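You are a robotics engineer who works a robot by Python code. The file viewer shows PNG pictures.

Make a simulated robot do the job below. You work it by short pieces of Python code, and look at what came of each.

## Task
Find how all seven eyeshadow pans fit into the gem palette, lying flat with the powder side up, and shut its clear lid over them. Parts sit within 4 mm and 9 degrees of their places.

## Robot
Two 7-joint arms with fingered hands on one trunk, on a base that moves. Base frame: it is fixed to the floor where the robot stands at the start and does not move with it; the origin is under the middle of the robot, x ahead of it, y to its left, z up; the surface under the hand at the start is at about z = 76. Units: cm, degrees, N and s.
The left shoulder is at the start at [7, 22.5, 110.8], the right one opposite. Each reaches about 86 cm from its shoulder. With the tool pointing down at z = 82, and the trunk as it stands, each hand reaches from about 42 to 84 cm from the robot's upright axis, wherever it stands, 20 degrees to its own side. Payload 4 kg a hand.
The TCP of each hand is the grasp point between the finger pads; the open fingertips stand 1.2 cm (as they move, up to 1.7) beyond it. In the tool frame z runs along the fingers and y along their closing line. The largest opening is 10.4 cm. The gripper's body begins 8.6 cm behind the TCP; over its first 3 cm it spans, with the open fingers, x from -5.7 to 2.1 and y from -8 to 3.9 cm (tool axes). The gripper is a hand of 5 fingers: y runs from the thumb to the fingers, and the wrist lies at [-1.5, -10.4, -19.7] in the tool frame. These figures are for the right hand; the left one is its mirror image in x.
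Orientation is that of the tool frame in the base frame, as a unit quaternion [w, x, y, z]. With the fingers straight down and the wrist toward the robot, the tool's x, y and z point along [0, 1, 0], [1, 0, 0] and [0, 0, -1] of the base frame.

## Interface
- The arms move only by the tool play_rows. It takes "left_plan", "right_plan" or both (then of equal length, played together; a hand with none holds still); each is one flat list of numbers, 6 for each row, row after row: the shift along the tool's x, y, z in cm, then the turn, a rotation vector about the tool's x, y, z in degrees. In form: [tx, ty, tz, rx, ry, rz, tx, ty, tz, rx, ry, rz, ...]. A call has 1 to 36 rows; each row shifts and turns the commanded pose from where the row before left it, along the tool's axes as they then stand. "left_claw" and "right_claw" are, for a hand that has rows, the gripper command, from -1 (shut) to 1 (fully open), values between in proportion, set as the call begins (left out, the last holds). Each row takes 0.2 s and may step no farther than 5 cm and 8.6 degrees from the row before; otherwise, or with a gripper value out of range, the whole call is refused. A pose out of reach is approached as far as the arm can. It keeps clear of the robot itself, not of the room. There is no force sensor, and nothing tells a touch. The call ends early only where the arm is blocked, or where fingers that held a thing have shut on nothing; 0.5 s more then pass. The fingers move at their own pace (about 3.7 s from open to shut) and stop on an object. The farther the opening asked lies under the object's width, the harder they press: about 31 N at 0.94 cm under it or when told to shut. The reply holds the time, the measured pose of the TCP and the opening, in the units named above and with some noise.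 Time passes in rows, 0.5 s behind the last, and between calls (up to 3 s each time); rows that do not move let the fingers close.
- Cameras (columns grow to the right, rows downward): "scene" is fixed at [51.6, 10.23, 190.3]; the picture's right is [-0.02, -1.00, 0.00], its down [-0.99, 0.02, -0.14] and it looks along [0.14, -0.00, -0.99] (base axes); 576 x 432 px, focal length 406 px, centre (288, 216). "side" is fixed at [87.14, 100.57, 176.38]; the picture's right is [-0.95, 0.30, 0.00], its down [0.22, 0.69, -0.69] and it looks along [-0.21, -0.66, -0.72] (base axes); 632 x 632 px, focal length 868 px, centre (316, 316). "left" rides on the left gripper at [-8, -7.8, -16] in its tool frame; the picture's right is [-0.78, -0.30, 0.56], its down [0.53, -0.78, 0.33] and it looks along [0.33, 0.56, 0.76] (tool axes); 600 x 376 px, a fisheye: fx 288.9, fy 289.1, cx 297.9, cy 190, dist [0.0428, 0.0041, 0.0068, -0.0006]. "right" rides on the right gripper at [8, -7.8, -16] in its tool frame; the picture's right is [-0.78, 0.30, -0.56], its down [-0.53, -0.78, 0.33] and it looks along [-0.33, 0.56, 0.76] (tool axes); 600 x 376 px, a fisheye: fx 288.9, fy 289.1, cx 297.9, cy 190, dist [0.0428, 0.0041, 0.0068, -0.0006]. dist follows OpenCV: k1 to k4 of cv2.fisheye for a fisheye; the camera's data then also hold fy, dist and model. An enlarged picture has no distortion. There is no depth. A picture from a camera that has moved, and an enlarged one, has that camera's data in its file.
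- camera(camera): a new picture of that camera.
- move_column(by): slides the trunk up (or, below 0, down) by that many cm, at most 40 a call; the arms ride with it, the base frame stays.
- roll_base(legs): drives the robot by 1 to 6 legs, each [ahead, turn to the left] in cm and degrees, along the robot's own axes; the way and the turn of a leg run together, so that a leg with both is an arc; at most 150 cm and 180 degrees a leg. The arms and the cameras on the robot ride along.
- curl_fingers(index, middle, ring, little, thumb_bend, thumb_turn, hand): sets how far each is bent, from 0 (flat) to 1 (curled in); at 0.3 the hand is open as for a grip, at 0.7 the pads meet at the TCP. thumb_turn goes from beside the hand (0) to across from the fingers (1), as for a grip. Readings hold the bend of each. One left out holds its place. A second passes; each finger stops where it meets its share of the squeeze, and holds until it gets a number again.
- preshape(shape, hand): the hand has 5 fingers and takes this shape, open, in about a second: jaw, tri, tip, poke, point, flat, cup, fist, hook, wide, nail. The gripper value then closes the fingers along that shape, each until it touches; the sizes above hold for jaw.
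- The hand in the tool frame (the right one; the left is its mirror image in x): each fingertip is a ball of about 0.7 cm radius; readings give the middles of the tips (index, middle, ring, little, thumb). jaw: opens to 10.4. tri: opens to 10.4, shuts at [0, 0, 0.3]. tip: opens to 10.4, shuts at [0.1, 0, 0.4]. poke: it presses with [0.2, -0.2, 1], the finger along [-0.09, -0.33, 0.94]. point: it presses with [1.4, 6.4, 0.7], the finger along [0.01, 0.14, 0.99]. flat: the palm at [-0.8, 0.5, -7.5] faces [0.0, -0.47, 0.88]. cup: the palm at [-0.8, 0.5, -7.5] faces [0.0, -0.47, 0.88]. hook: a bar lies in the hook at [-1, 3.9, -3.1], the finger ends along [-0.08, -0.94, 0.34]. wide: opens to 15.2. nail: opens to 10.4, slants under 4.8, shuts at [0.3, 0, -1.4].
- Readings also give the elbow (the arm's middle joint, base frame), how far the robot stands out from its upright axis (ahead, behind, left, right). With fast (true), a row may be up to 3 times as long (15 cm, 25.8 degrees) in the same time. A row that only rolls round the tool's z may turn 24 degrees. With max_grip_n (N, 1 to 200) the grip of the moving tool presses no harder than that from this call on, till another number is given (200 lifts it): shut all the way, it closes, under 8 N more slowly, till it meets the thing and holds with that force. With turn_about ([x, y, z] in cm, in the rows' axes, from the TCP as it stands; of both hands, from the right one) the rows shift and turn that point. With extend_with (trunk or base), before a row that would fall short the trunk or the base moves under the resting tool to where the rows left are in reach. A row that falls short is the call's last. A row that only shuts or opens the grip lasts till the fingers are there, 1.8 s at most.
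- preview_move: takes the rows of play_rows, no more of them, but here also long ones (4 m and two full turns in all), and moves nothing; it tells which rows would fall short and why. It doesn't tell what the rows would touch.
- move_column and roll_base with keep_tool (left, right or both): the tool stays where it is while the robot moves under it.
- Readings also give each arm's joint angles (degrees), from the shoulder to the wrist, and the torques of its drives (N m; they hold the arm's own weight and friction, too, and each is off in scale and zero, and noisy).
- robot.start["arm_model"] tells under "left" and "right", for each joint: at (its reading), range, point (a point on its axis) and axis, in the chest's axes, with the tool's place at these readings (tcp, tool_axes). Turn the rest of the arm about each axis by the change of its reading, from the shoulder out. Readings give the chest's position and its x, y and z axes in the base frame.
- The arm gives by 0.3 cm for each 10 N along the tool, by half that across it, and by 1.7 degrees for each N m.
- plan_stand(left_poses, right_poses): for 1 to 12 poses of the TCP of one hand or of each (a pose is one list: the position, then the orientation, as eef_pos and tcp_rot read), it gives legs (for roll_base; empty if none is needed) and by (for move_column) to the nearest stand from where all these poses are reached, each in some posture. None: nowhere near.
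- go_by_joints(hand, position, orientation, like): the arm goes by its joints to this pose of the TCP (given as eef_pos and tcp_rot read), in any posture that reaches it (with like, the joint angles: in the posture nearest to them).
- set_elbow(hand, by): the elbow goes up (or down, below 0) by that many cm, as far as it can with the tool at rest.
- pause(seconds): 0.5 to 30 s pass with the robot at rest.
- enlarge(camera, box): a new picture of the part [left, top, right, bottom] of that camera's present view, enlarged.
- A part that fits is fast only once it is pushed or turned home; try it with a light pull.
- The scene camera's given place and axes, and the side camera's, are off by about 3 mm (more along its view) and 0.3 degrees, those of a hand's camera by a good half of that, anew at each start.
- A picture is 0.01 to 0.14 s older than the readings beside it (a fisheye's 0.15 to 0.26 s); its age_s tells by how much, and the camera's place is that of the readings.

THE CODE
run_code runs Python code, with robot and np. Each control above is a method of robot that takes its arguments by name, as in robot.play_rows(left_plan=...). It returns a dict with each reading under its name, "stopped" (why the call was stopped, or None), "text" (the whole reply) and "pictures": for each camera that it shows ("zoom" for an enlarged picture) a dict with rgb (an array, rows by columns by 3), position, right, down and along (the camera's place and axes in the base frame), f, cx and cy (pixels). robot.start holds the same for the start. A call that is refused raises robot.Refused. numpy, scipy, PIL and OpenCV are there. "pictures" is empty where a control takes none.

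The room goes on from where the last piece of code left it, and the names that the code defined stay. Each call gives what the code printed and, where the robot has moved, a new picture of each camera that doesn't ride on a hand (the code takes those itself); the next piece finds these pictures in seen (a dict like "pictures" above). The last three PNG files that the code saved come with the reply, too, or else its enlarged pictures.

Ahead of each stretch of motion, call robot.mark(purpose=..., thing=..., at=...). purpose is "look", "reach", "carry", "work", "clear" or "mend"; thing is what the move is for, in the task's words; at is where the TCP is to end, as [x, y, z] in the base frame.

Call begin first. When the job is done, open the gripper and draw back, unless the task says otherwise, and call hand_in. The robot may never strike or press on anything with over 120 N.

Request:
begin()

```text
The code runs in /workdir/runs/start0.
time: 0.0
left_eef_pos: [45.91, 40.39, 99.91]
left_tcp_rot: [0.0, 0.707, 0.707, 0.001]
left_grip_width: 10.36
left_shape: jaw
left_bend: [0.3, 0.3, 0.3, 0.3, 0.3, 0.97]
left_fingertips: [[-0.68, 5.79, 0.29], [0.97, 5.85, 0.43], [2.77, 6.06, -0.05], [4.27, 5.72, -1.9], [0.01, -5.82, 0.2]]
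left_joint angles: [24.1, 68.0, 7.7, 120.1, 68.4, -95.5, 25.0]
left_joint torques: [8.92, 9.66, 5.97, -0.25, -0.24, 0.71, 0.06]
left_elbow: [13.88, 53.12, 100.32]
right_eef_pos: [60.91, -5.71, 105.18]
right_tcp_rot: [-0.001, 0.707, 0.707, 0.0]
right_grip_width: 10.36
right_shape: jaw
right_bend: [0.3, 0.3, 0.3, 0.3, 0.3, 0.97]
right_fingertips: [[0.56, 5.81, 0.29], [-1.05, 5.85, 0.45], [-2.83, 5.94, -0.02], [-4.34, 5.73, -1.89], [0.02, -5.89, 0.13]]
right_joint angles: [85.0, 18.3, -57.1, 89.9, 49.3, -103.2, 54.9]
right_joint torques: [18.02, 1.06, 6.72, 1.34, -0.45, 0.49, 0.14]
right_elbow: [38.92, -31.05, 108.98]
trunk travel left (down, up): [-60.3, 33.7]
robot x, y, heading: [-0.1, 0.25, -0.1]
stands out: [68.4, 27.0, 60.9, 38.9]
chest position: [0.01, -0.03, 110.81]
chest axes: [[1.0, 0.0, -0.0002], [0.0, 1.0, -0.0002], [0.0002, 0.0002, 1.0]]
at 0 s; pictures: scene, side
```

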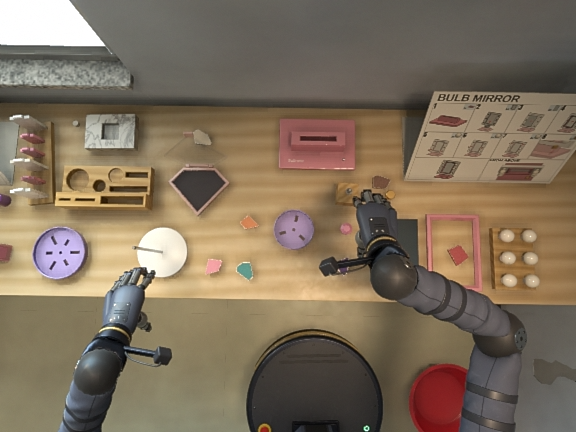

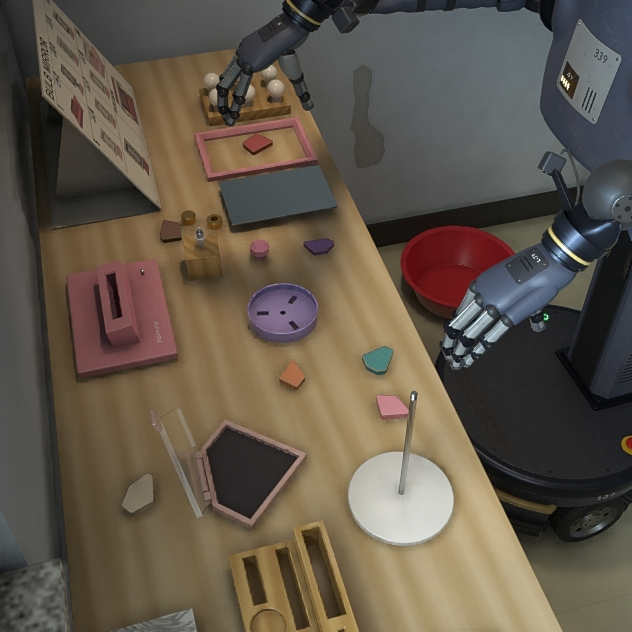

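```python
from PIL import Image
import cv2, json
print(robot.start.keys())
print(robot.start["arm_model"])
for k,p in robot.start["pictures"].items():
    print(k,{a:b for a,b in p.items() if a!='rgb'})
def save(p,name):
    Image.fromarray(p['rgb'] if isinstance(p,dict) else p).save(name)
Z={}
r=robot.enlarge(camera="scene",box=[150,120,250,220]); Z['pal_sc']=r['pictures']['zoom']; save(Z['pal_sc'],'a.png')
print({a:b for a,b in Z['pal_sc'].items() if a!='rgb'},Z['pal_sc']['rgb'].shape)
r=robot.enlarge(camera="side",box=[110,380,320,550]); Z['pal_sd']=r['pictures']['zoom']; save(Z['pal_sd'],'b.png')
print(r['text'])
```

```text
dict_keys(['stopped', 'text', 'time', 'left_eef_pos', 'left_tcp_rot', 'left_grip_width', 'left_shape', 'left_bend', 'left_fingertips', 'left_joint angles', 'left_joint torques', 'left_elbow', 'right_eef_pos', 'right_tcp_rot', 'right_grip_width', 'right_shape', 'right_bend', 'right_fingertips', 'right_joint angles', 'right_joint torques', 'right_elbow', 'trunk travel left (down, up)', 'robot x, y, heading', 'stands out', 'chest position', 'chest axes', 'pictures', 'arm_model'])
{'left': {'at': [24.14, 67.99, 7.66, 120.05, 68.39, -95.52, 25.04], 'range': [[-66.0, 170.0], [-23.0, 147.0], [-147.0, 147.0], [2.0, 144.0], [-164.0, 164.0], [-115.0, 115.0], [-172.0, 172.0]], 'point': [[6.98, 15.48, 0.01], [6.98, 22.48, 0.01], [8.5, 31.66, -3.37], [13.75, 53.18, -10.23], [21.44, 50.66, -4.16], [35.4, 41.78, 8.91], [38.71, 41.78, 4.52]], 'axis': [[0.0, -1.0, -0.0002], [0.9125, -0.0001, 0.4091], [-0.1533, -0.9272, 0.3418], [0.4975, -0.3713, -0.784], [-0.6622, 0.4212, -0.6197], [-0.3376, -0.9061, -0.255], [-0.6021, -0.0004, 0.7985]], 'slides': [False, False, False, False, False, False, False], 'tcp': [45.85, 40.29, -10.81], 'tool_axes': [[-0.0003, 1.0, 0.0002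], [1.0, 0.0003, 0.0003], [0.0003, 0.0002, -1.0]]}, 'right': {'at': [85.03, 18.26, -57.1, 89.95, 49.3, -103.2, 54.95], 'range': [[-66.0, 170.0], [-23.0, 147.0], [-147.0, 147.0], [2.0, 144.0], [-164.0, 164.0], [-115.0, 115.0], [-172.0, 172.0]], 'point': [[6.98, -15.52, 0.01], [6.98, -22.52, 0.0], [16.35, -25.62, -0.81], [38.82, -31.26, -1.67], [43.79, -23.98, 3.31], [50.32, -7.18, 14.24], [53.62, -7.18, 9.85]], 'axis': [[0.0, -1.0, -0.0002], [-0.0864, 0.0002, -0.9963], [0.9461, -0.3133, -0.0821], [-0.097, -0.516, 0.8511], [0.3098, 0.797, 0.5185], [0.6538, -0.5745, 0.4924], [0.6014, -0.0005, -0.799]], 'slides': [False, False, False, False, False, False, False], 'tcp': [60.75, -5.69, -5.49], 'tool_axes': [[0.0005, 1.0, -0.0002], [1.0, -0.0005, -0.0005], [-0.0005, -0.0002, -1.0]]}}
scene {'position': array([ 51.6 ,  10.23, 190.3 ]), 'right': array([-0.0211, -0.9998,  0.    ]), 'down': array([-0.9898,  0.0209, -0.141 ]), 'along': array([ 0.141, -0.003, -0.99 ]), 'f': 406.2, 'cx': 288.0, 'cy': 216.0, 'age_s': 0.095}
right {'position': array([ 53.17,   2.44, 121.1 ]), 'right': array([ 0.2973, -0.7759,  0.5565]), 'down': array([-0.7772, -0.5352, -0.331 ]), 'along': array([ 0.5546, -0.3342, -0.7621]), 'f': 288.9, 'cx': 297.9, 'cy': 190.0, 'fy': 289.1, 'dist': array([ 0.0428,  0.0041,  0.0068, -0.0006]), 'model': 'fisheye', 'age_s': 0.207}
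left {'position': array([ 38.21,  32.1 , 115.84]), 'right': array([-0.2962, -0.7758, -0.5572]), 'down': array([-0.7767,  0.5352, -0.3322]), 'along': array([ 0.5559,  0.3344, -0.7611]), 'f': 288.9, 'cx': 297.9, 'cy': 190.0, 'fy': 289.1, 'dist': array([ 0.0428,  0.0041,  0.0068, -0.0006]), 'model': 'fisheye', 'age_s': 0.223}
side {'position': array([ 87.14, 100.57, 176.38]), 'right': array([-0.9535,  0.3014,  0.    ]), 'down': array([ 0.218 ,  0.6896, -0.6906]), 'along': array([-0.2082, -0.6584, -0.7233]), 'f': 868.2, 'cx': 316.0, 'cy': 316.0, 'age_s': 0.108}
{'position': array([ 51.6 ,  10.23, 190.3 ]), 'right': array([-0.0211, -0.9998,  0.    ]), 'down': array([-0.9898,  0.0209, -0.141 ]), 'along': array([ 0.141, -0.003, -0.99 ]), 'f': 1754.6, 'cx': 668.2, 'cy': 414.7, 'age_s': 0.095} (432, 576, 3)
3.01 times; it has an f, cx and cy of its own
at 0 s; pictures: a.png, b.png
```

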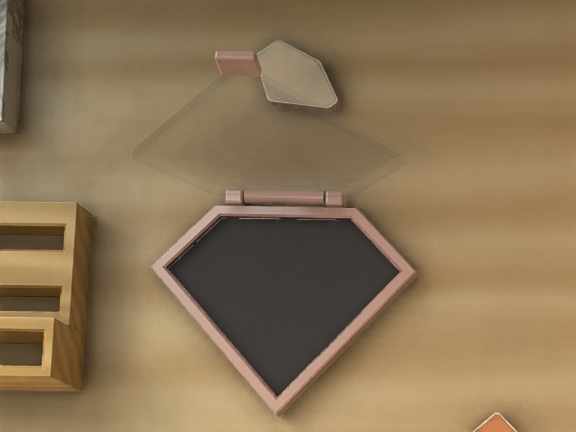

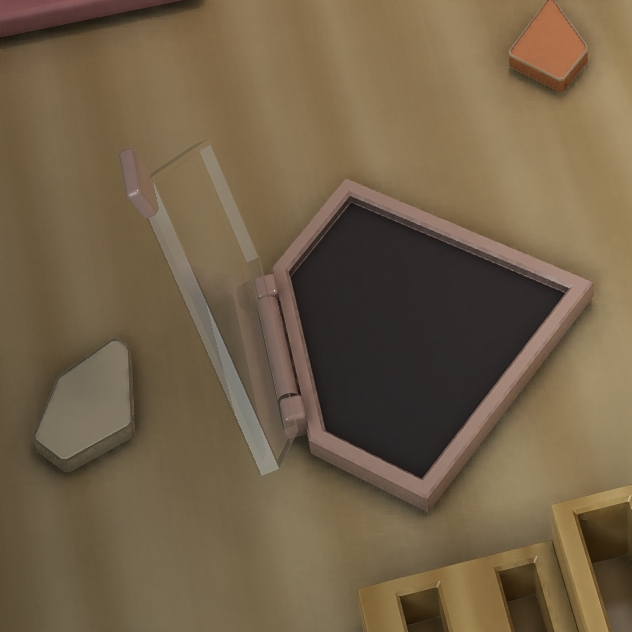

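```python
sc={'beige':(203,137),'orange':(248,222),'pink':(213,266),'teal':(245,270),'purple':(340,270),'brown':(380,183),'red':(457,254),'x':(16,253)}
sd={'beige':(138,494),'orange':(292,375),'pink':(392,406),'teal':(378,360),'purple':(319,246),'brown':(171,231),'red':(258,144)}
ims=[]
for k,(u,v) in sc.items():
    r=robot.enlarge(camera="scene",box=[max(0,u-24),v-18,max(0,u-24)+48,v+18]); Z[k+'_sc']=r['pictures']['zoom']; ims.append(Z[k+'_sc']['rgb'])
print(r['text'],ims[0].shape)
M=np.vstack([np.hstack(ims[:3]),np.hstack(ims[3:6]),np.hstack(ims[6:]+[ims[0]*0])]); save(M,'a.png')
ims=[]
for k,(u,v) in sd.items():
    r=robot.enlarge(camera="side",box=[u-35,v-35,u+35,v+35]); Z[k+'_sd']=r['pictures']['zoom']; ims.append(Z[k+'_sd']['rgb'])
print(r['text'],ims[0].shape)
M=np.vstack([np.hstack(ims[:2]),np.hstack(ims[2:4])]); save(M,'b.png')
M=np.vstack([np.hstack(ims[4:6]),np.hstack([ims[6],ims[0]*0])]); save(M,'c.png')
```

```text
12.00 times; it has an f, cx and cy of its own (432, 576, 3)
9.03 times; it has an f, cx and cy of its own (632, 632, 3)
at 0 s; pictures: a.png, b.png, c.png
```

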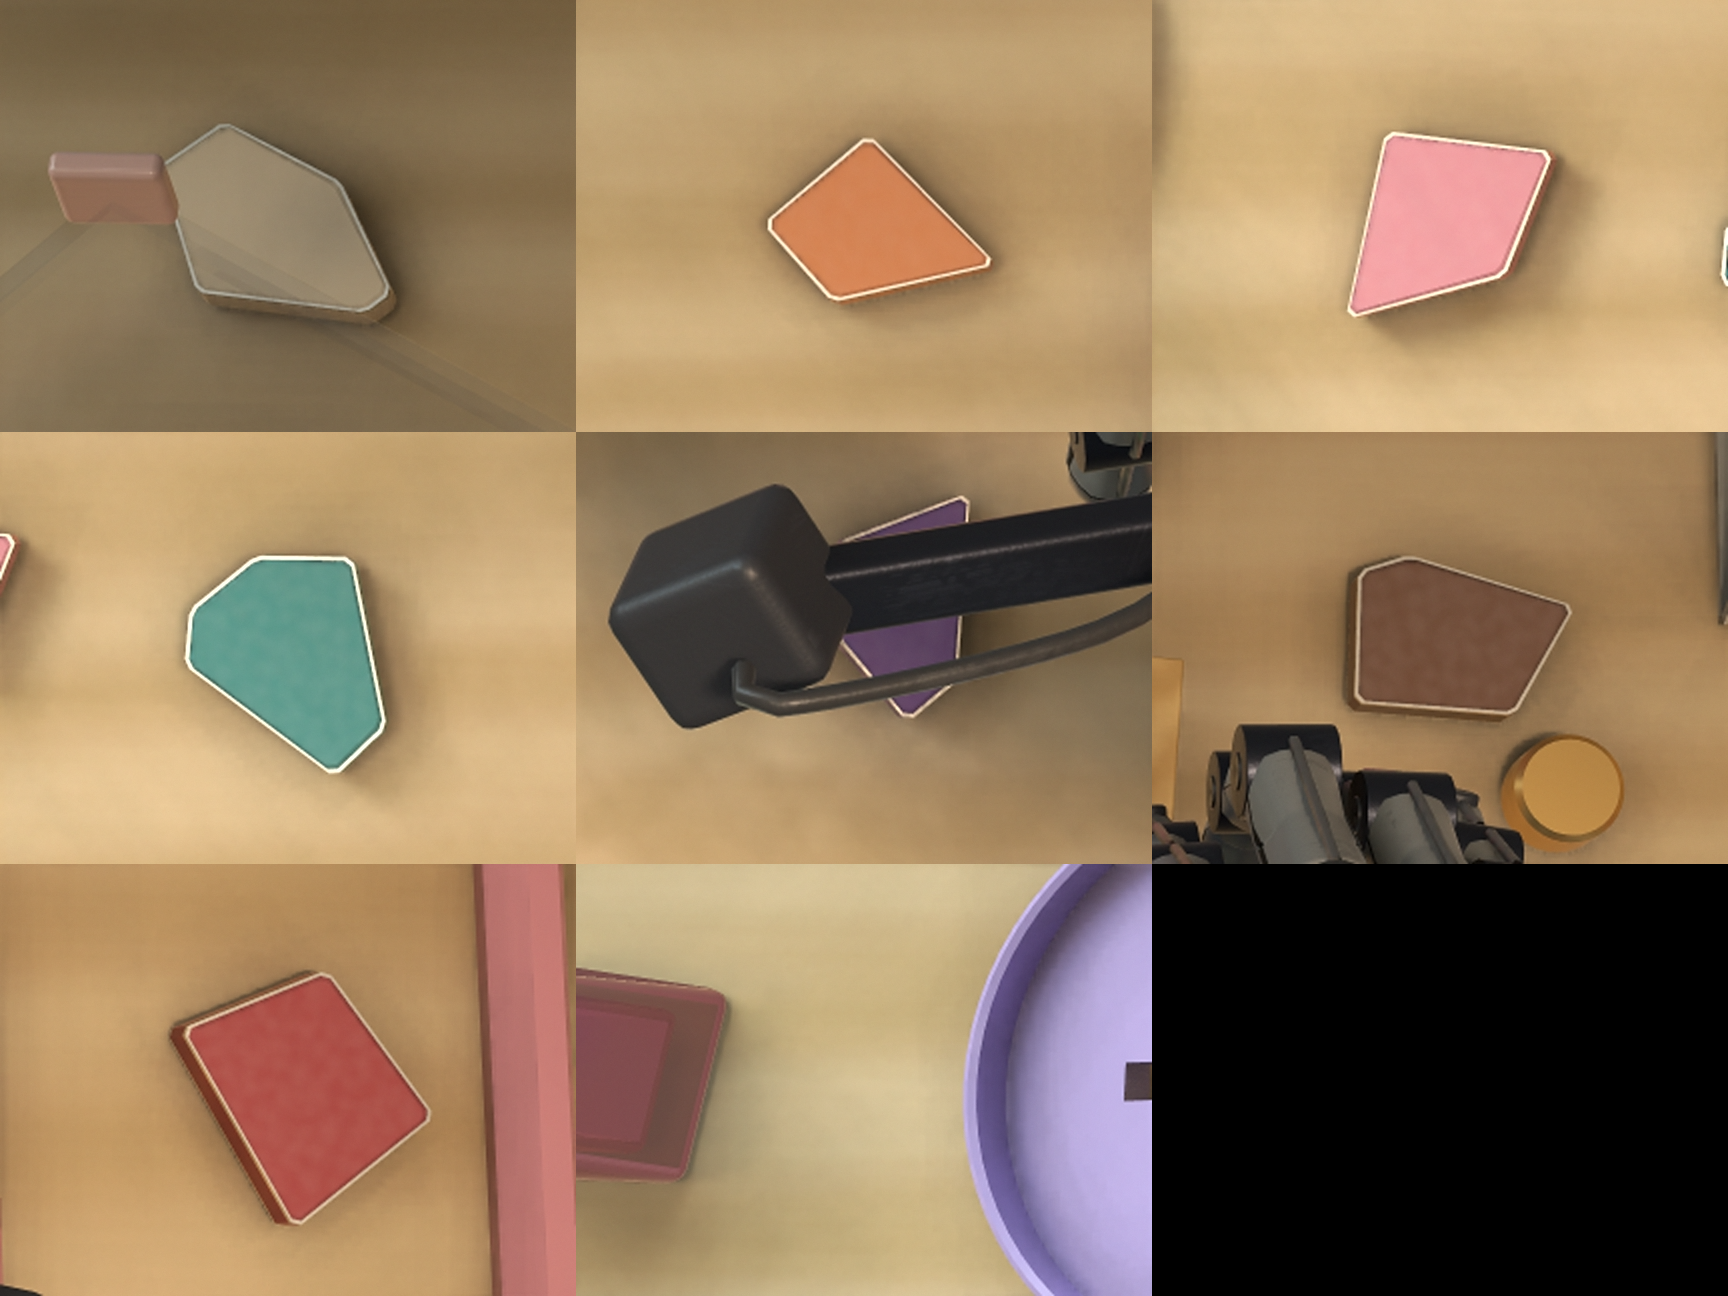

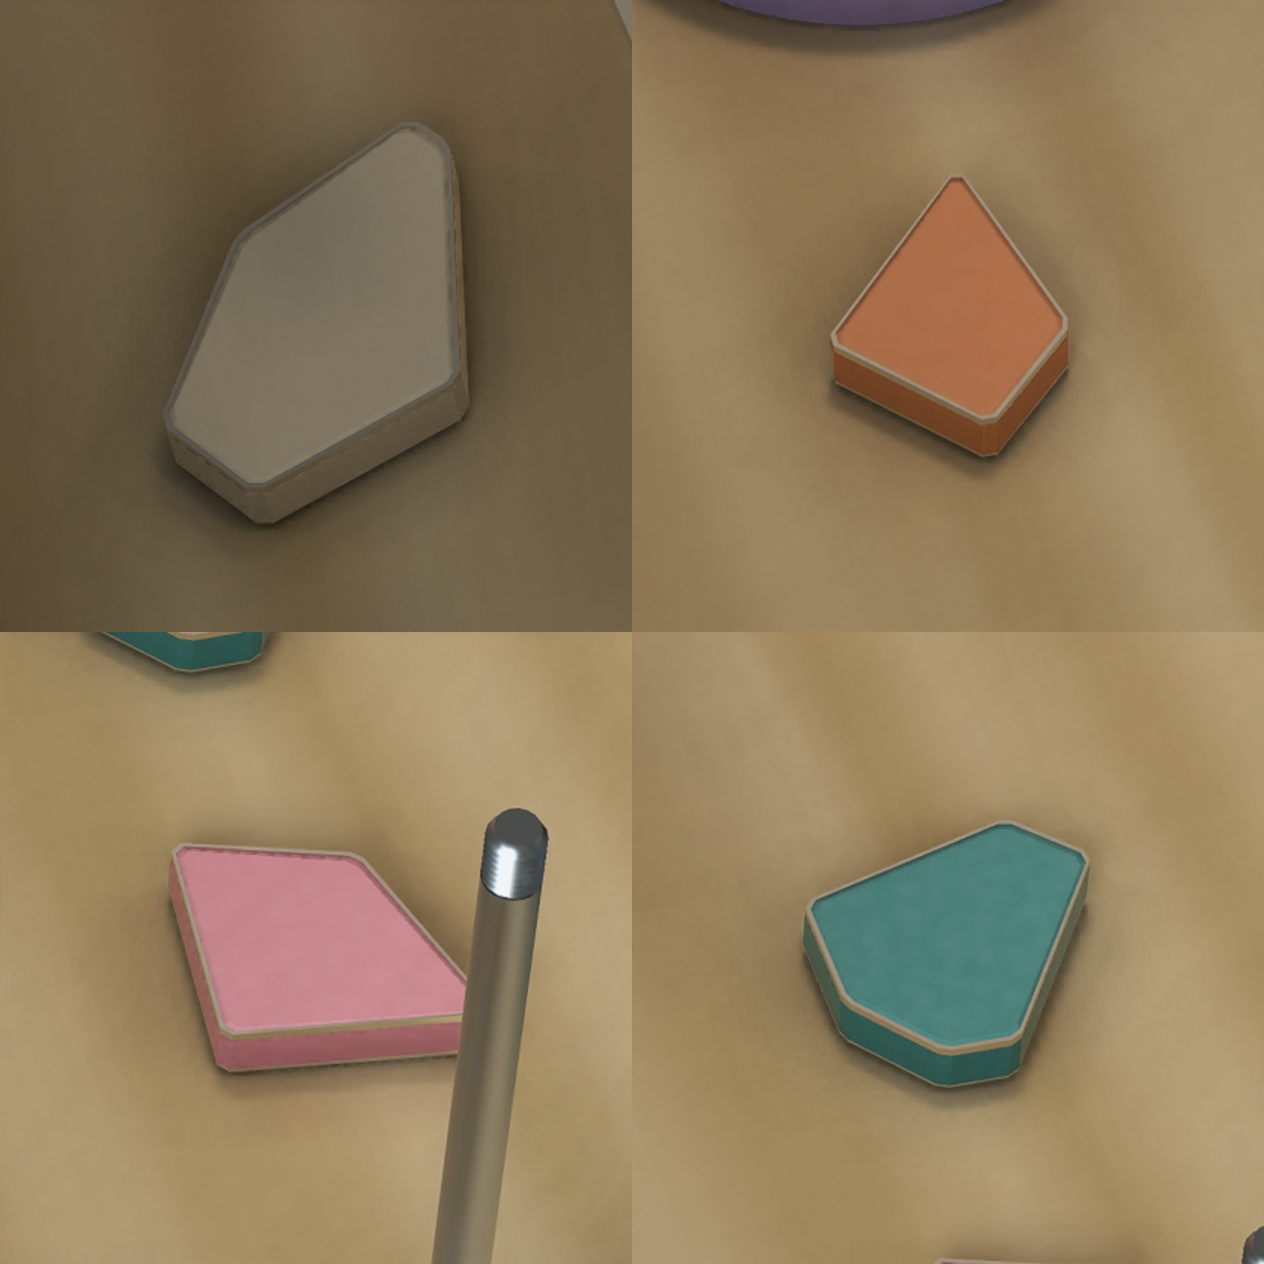

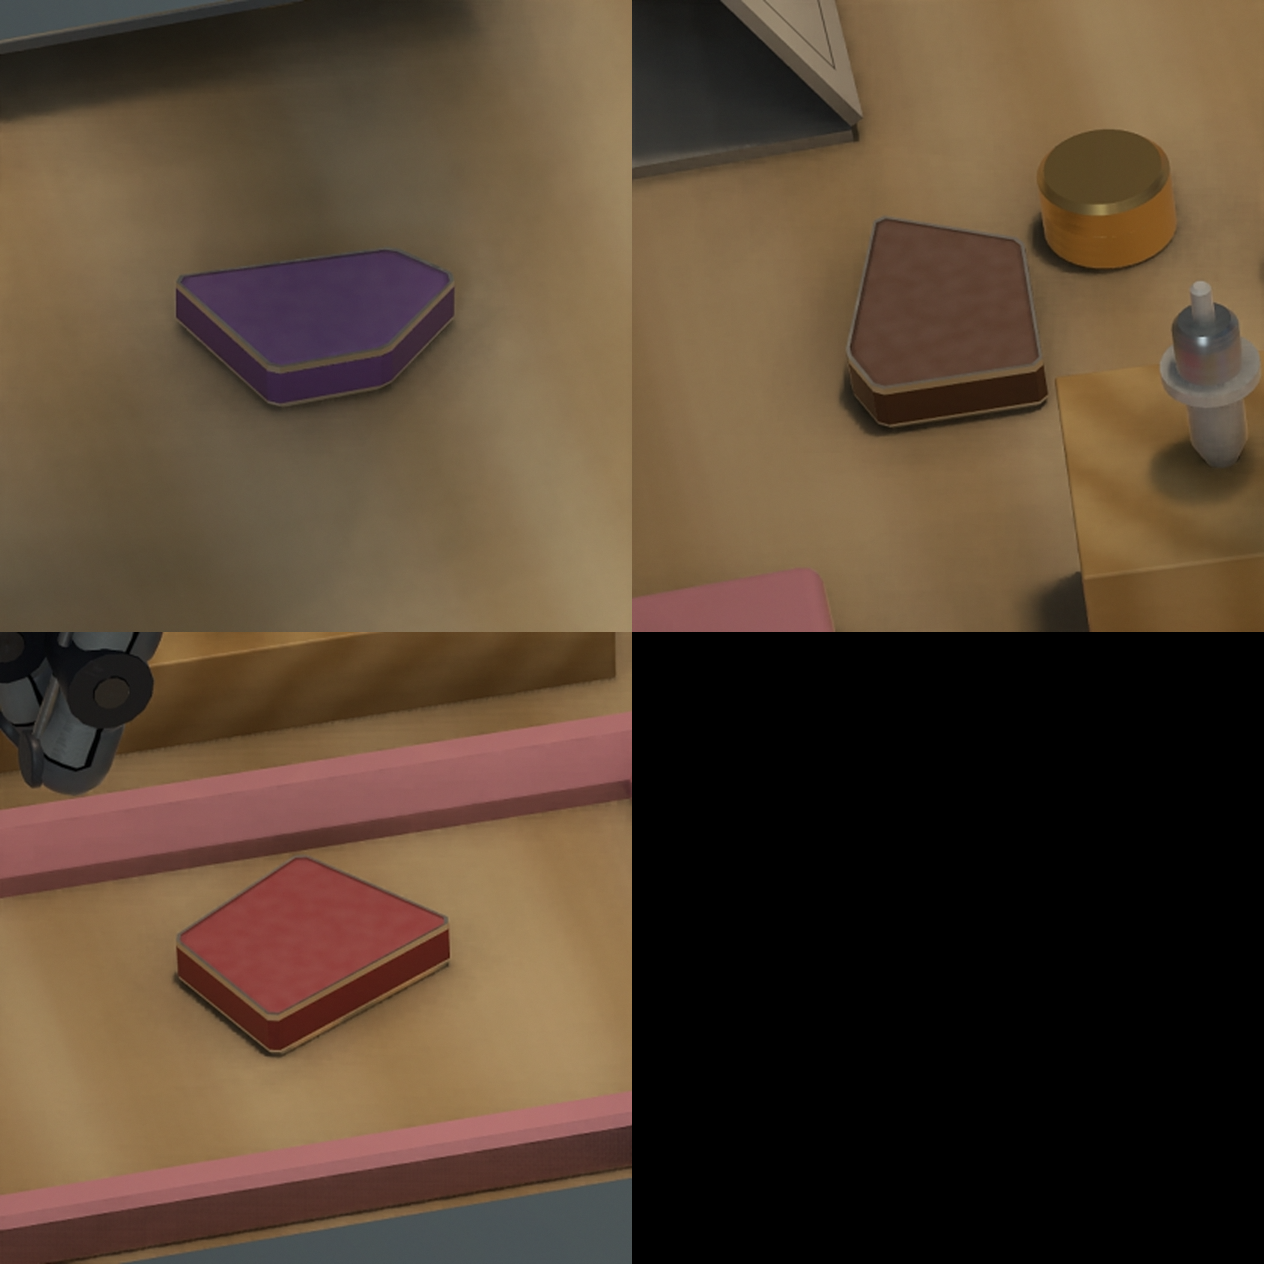

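```python
def ray(p,uv):
    uv=np.asarray(uv,float)
    x=(uv[...,0]-p['cx'])/p['f']; y=(uv[...,1]-p['cy'])/p.get('fy',p['f'])
    if p.get('model')=='fisheye':
        td=np.hypot(x,y); t=td.copy(); k=p['dist']
        for _ in range(20):
            t=td/(1+k[0]*t**2+k[1]*t**4+k[2]*t**6+k[3]*t**8)
        s=np.tan(t)/np.maximum(td,1e-9); x=x*s; y=y*s
    d=x[...,None]*np.array(p['right'])+y[...,None]*np.array(p['down'])+np.array(p['along'])
    return d/np.linalg.norm(d,axis=-1,keepdims=True)
def onz(p,uv,z):
    d=ray(p,uv); o=np.array(p['position']); t=(z-o[2])/d[...,2]
    return o+d*t[...,None]
def proj(p,X):
    X=np.asarray(X,float)-np.array(p['position'])
    x=X@np.array(p['right']);y=X@np.array(p['down']);z=X@np.array(p['along'])
    x=x/z;y=y/z
    if p.get('model')=='fisheye':
        r=np.hypot(x,y);t=np.arctan(r);k=p['dist'];td=t*(1+k[0]*t**2+k[1]*t**4+k[2]*t**6+k[3]*t**8);s=td/np.maximum(r,1e-9);x=x*s;y=y*s
    return np.stack([p['cx']+p['f']*x,p['cy']+p.get('fy',p['f'])*y],-1)
def tri(obs):
    A=np.zeros((3,3));b=np.zeros(3)
    for p,uv in obs:
        d=ray(p,uv);P=np.eye(3)-np.outer(d,d);A+=P;b+=P@np.array(p['position'])
    X=np.linalg.solve(A,b)
    e=[np.linalg.norm(np.cross(X-np.array(p['position']),ray(p,uv))) for p,uv in obs]
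    return X,e
V_sc={'beige':np.array([(224,122),(343,184),(391,293),(370,314),(197,293),(161,165)],float),
'orange':np.array([(868,135),(994,263),(834,302),(765,224)],float)-[576,0],
'pink':np.array([(1387,131),(1553,152),(1505,276),(1346,319)],float)-[1152,0],
'teal':np.array([(258,556),(353,557),(386,726),(334,775),(185,663),(190,607)],float)-[0,432],
'brown':np.array([(1408,556),(1574,606),(1518,714),(1355,703),(1358,571)],float)-[1152,432],
'red':np.array([(326,971),(433,1116),(297,1226),(182,1030)],float)-[0,864]}
V_sd={'beige':np.array([(162,424),(236,235),(411,118),(450,146),(460,382),(256,494)],float),
'orange':np.array([(828,342),(957,166),(1071,325),(990,425)],float)-[632,0],
'pink':np.array([(169,843),(360,853),(497,1015),(222,1035)],float)-[0,632],
'teal':np.array([(842,1002),(803,903),(1007,819),(1091,853),(1022,1040),(944,1052)],float)-[632,632],
'brown':np.array([(846,356),(878,217),(1022,240),(1045,364),(877,389)],float)-[632,0],
'red':np.array([(174,940),(301,854),(452,920),(274,1020)],float)-[0,632],
'purple':np.array([(172,277),(394,249),(458,277),(388,349),(272,369)],float)}
for k in V_sc:
    print(k)
    for a,b in zip(V_sc[k],V_sd[k]):
        X,e=tri([(Z[k+'_sc'],a),(Z[k+'_sd'],b)]); print('  ',X.round(2),np.round(e,2))
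r=robot.enlarge(camera="scene",box=[160,157,240,217]); Z['pal_sc']=r['pictures']['zoom']; save(cv2.resize(Z['pal_sc']['rgb'],None,fx=2,fy=2,interpolation=cv2.INTER_CUBIC),'a.png')
r=robot.enlarge(camera="side",box=[185,412,310,537]); Z['pal_sd2']=r['pictures']['zoom']; save(cv2.resize(Z['pal_sd2']['rgb'],None,fx=2,fy=2,interpolation=cv2.INTER_CUBIC),'b.png')
save(np.vstack([robot.start['pictures']['left']['rgb'],robot.start['pictures']['right']['rgb']]),'c.png')
```

```text
beige
   [93.37 35.51 77.61] [0.18 0.18]
   [91.82 32.63 77.55] [0.14 0.14]
   [89.02 31.45 77.65] [0.16 0.16]
   [88.57 31.99 77.47] [0.16 0.16]
   [89.14 36.11 77.59] [0.16 0.16]
   [92.3  37.03 77.58] [0.21 0.21]
orange
   [67.92 21.05 77.73] [0.17 0.17]
   [64.85 18.13 77.83] [0.16 0.16]
   [64.03 21.87 77.69] [0.16 0.16]
   [65.89 23.47 77.68] [0.16 0.16]
pink
   [56.23 31.2  81.55] [0.26 0.26]
   [54.02 28.89 77.88] [1.7 1.7]
   [51.59 30.41 74.5 ] [1.34 1.34]
   [53.72 32.37 77.2 ] [1.96 1.96]
teal
   [54.85 22.76 77.7 ] [0.17 0.17]
   [54.77 20.57 77.77] [0.18 0.18]
   [50.9  19.86 77.8 ] [0.2 0.2]
   [49.83 21.05 77.85] [0.19 0.19]
   [52.4  24.46 77.78] [0.23 0.23]
   [53.69 24.33 77.79] [0.2 0.2]
brown
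   [ 78.7  -15.7   77.73] [0.06 0.06]
   [ 77.38 -19.54  77.77] [0.08 0.08]
   [ 74.83 -18.09  77.7 ] [0.08 0.08]
   [ 75.15 -14.24  77.81] [0.08 0.08]
   [ 78.33 -14.47  77.82] [0.07 0.07]
red
   [ 58.48 -37.57  77.88] [0.04 0.04]
   [ 55.1  -39.71  77.96] [0.05 0.05]
   [ 52.65 -36.39  77.95] [0.07 0.07]
   [ 57.18 -34.14  77.87] [0.06 0.06]
at 0 s; pictures: a.png, b.png, c.png
```

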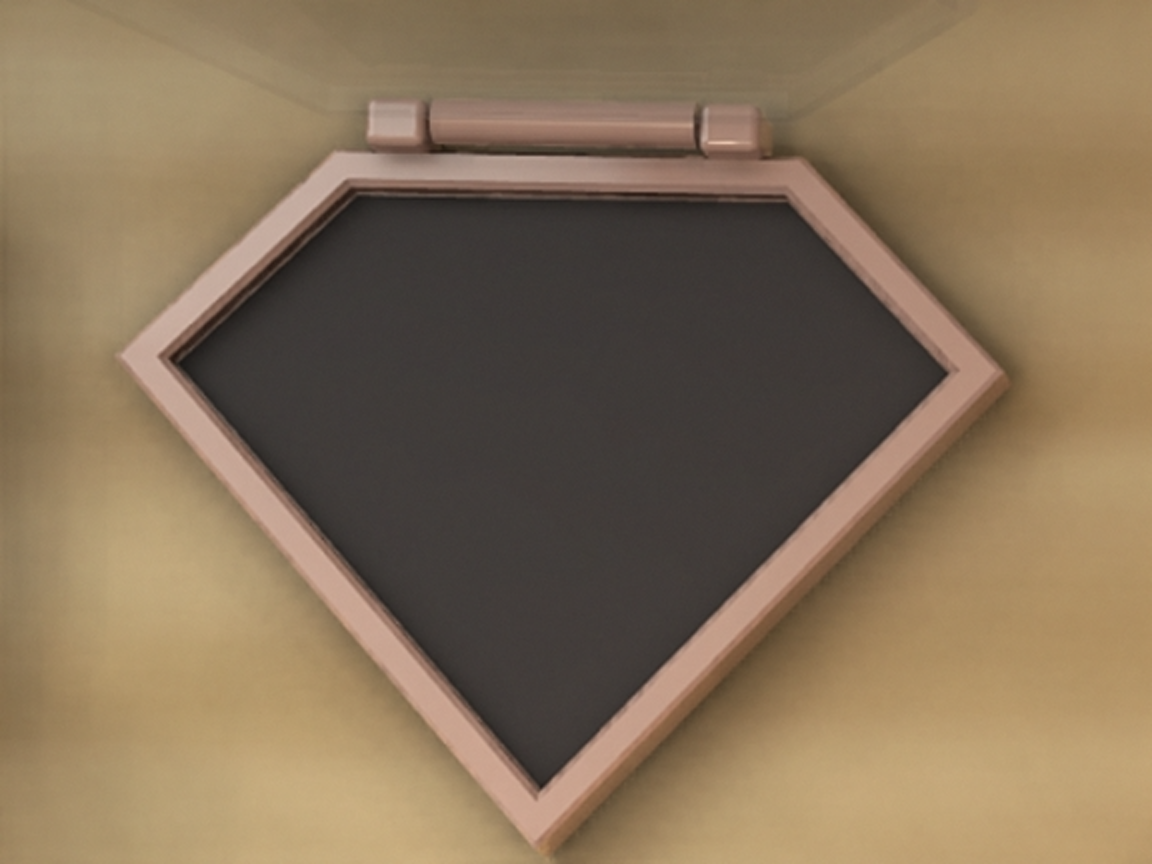

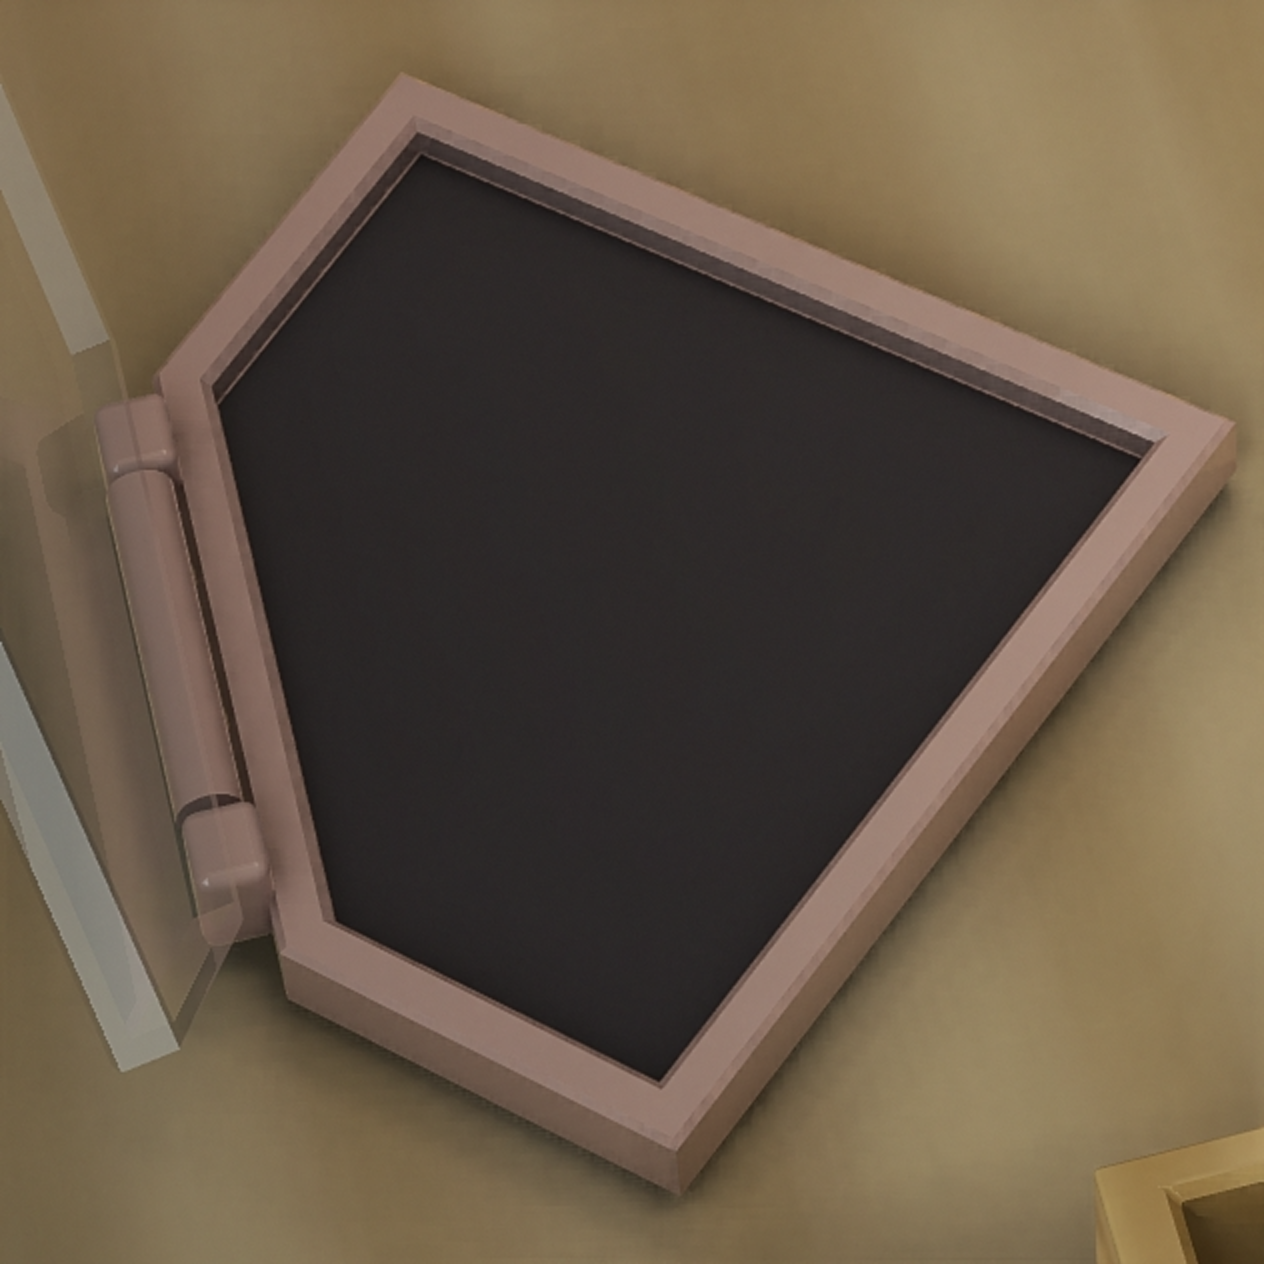

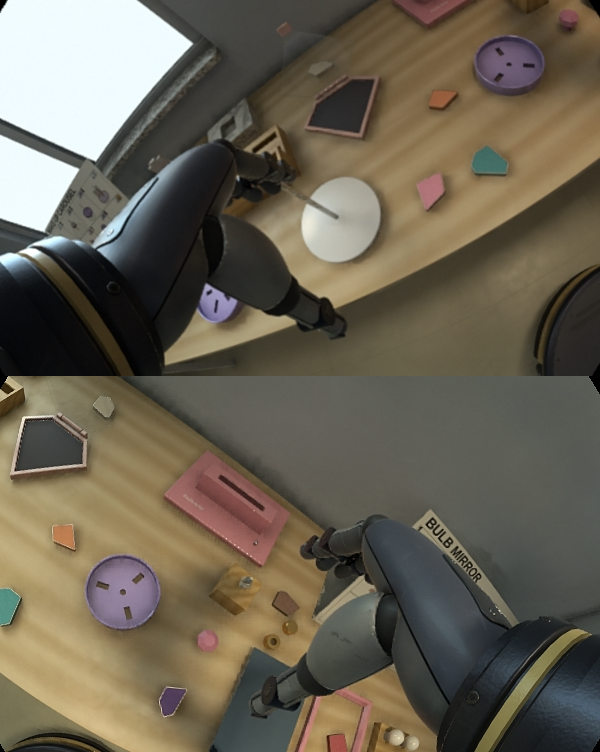

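```python
V_sd['pink']=np.array([(222,1035),(169,843),(360,853),(497,1015)],float)-[0,632]
L={'orange':(443,99),'pink':(431,191),'teal':(490,161),'beige':(320,68)}
R={'orange':(64,160),'purple':(173,325),'brown':(286,227),'beige':(104,30)}
ims=[]
for k,(u,v) in L.items():
    r=robot.enlarge(camera="left",box=[u-40,v-25,u+40,v+25]); Z[k+'_L']=r['pictures']['zoom']; ims.append(Z[k+'_L']['rgb'])
print(r['text'],ims[0].shape,{a:b for a,b in Z['beige_L'].items() if a!='rgb'})
save(np.vstack([np.hstack(ims[:2]),np.hstack(ims[2:4])]),'a.png')
ims=[]
for k,(u,v) in R.items():
    r=robot.enlarge(camera="right",box=[u-40,v-25,u+40,v+25]); Z[k+'_R']=r['pictures']['zoom']; ims.append(Z[k+'_R']['rgb'])
save(np.vstack([np.hstack(ims[:2]),np.hstack(ims[2:4])]),'b.png')
Z['pal_L']=robot.enlarge(camera="left",box=[285,68,405,143])['pictures']['zoom']
Z['pal_R']=robot.enlarge(camera="right",box=[0,32,120,107])['pictures']['zoom']
save(cv2.resize(np.vstack([Z['pal_L']['rgb'],Z['pal_R']['rgb']]),None,fx=1.5,fy=1.5),'c.png')
for k in Z:
    if k[-1] in 'LR': print(k,Z[k]['position'])
```

```text
6.86 times; it has an f, cx and cy of its own (600, 600, 3) {'position': array([ 38.21,  32.1 , 115.84]), 'right': array([-0.2962, -0.7758, -0.5572]), 'down': array([-0.7767,  0.5352, -0.3322]), 'along': array([ 0.5559,  0.3344, -0.7611]), 'f': 1980.8, 'cx': 132.6, 'cy': 1196.2, 'age_s': 0.223}
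orange_L [ 38.21  32.1  115.84]
pink_L [ 38.21  32.1  115.84]
teal_L [ 38.21  32.1  115.84]
beige_L [ 38.21  32.1  115.84]
orange_R [ 53.17   2.44 121.1 ]
purple_R [ 53.17   2.44 121.1 ]
brown_R [ 53.17   2.44 121.1 ]
beige_R [ 53.17   2.44 121.1 ]
pal_L [ 38.21  32.1  115.84]
pal_R [ 53.17   2.44 121.1 ]
at 0 s; pictures: a.png, b.png, c.png
```

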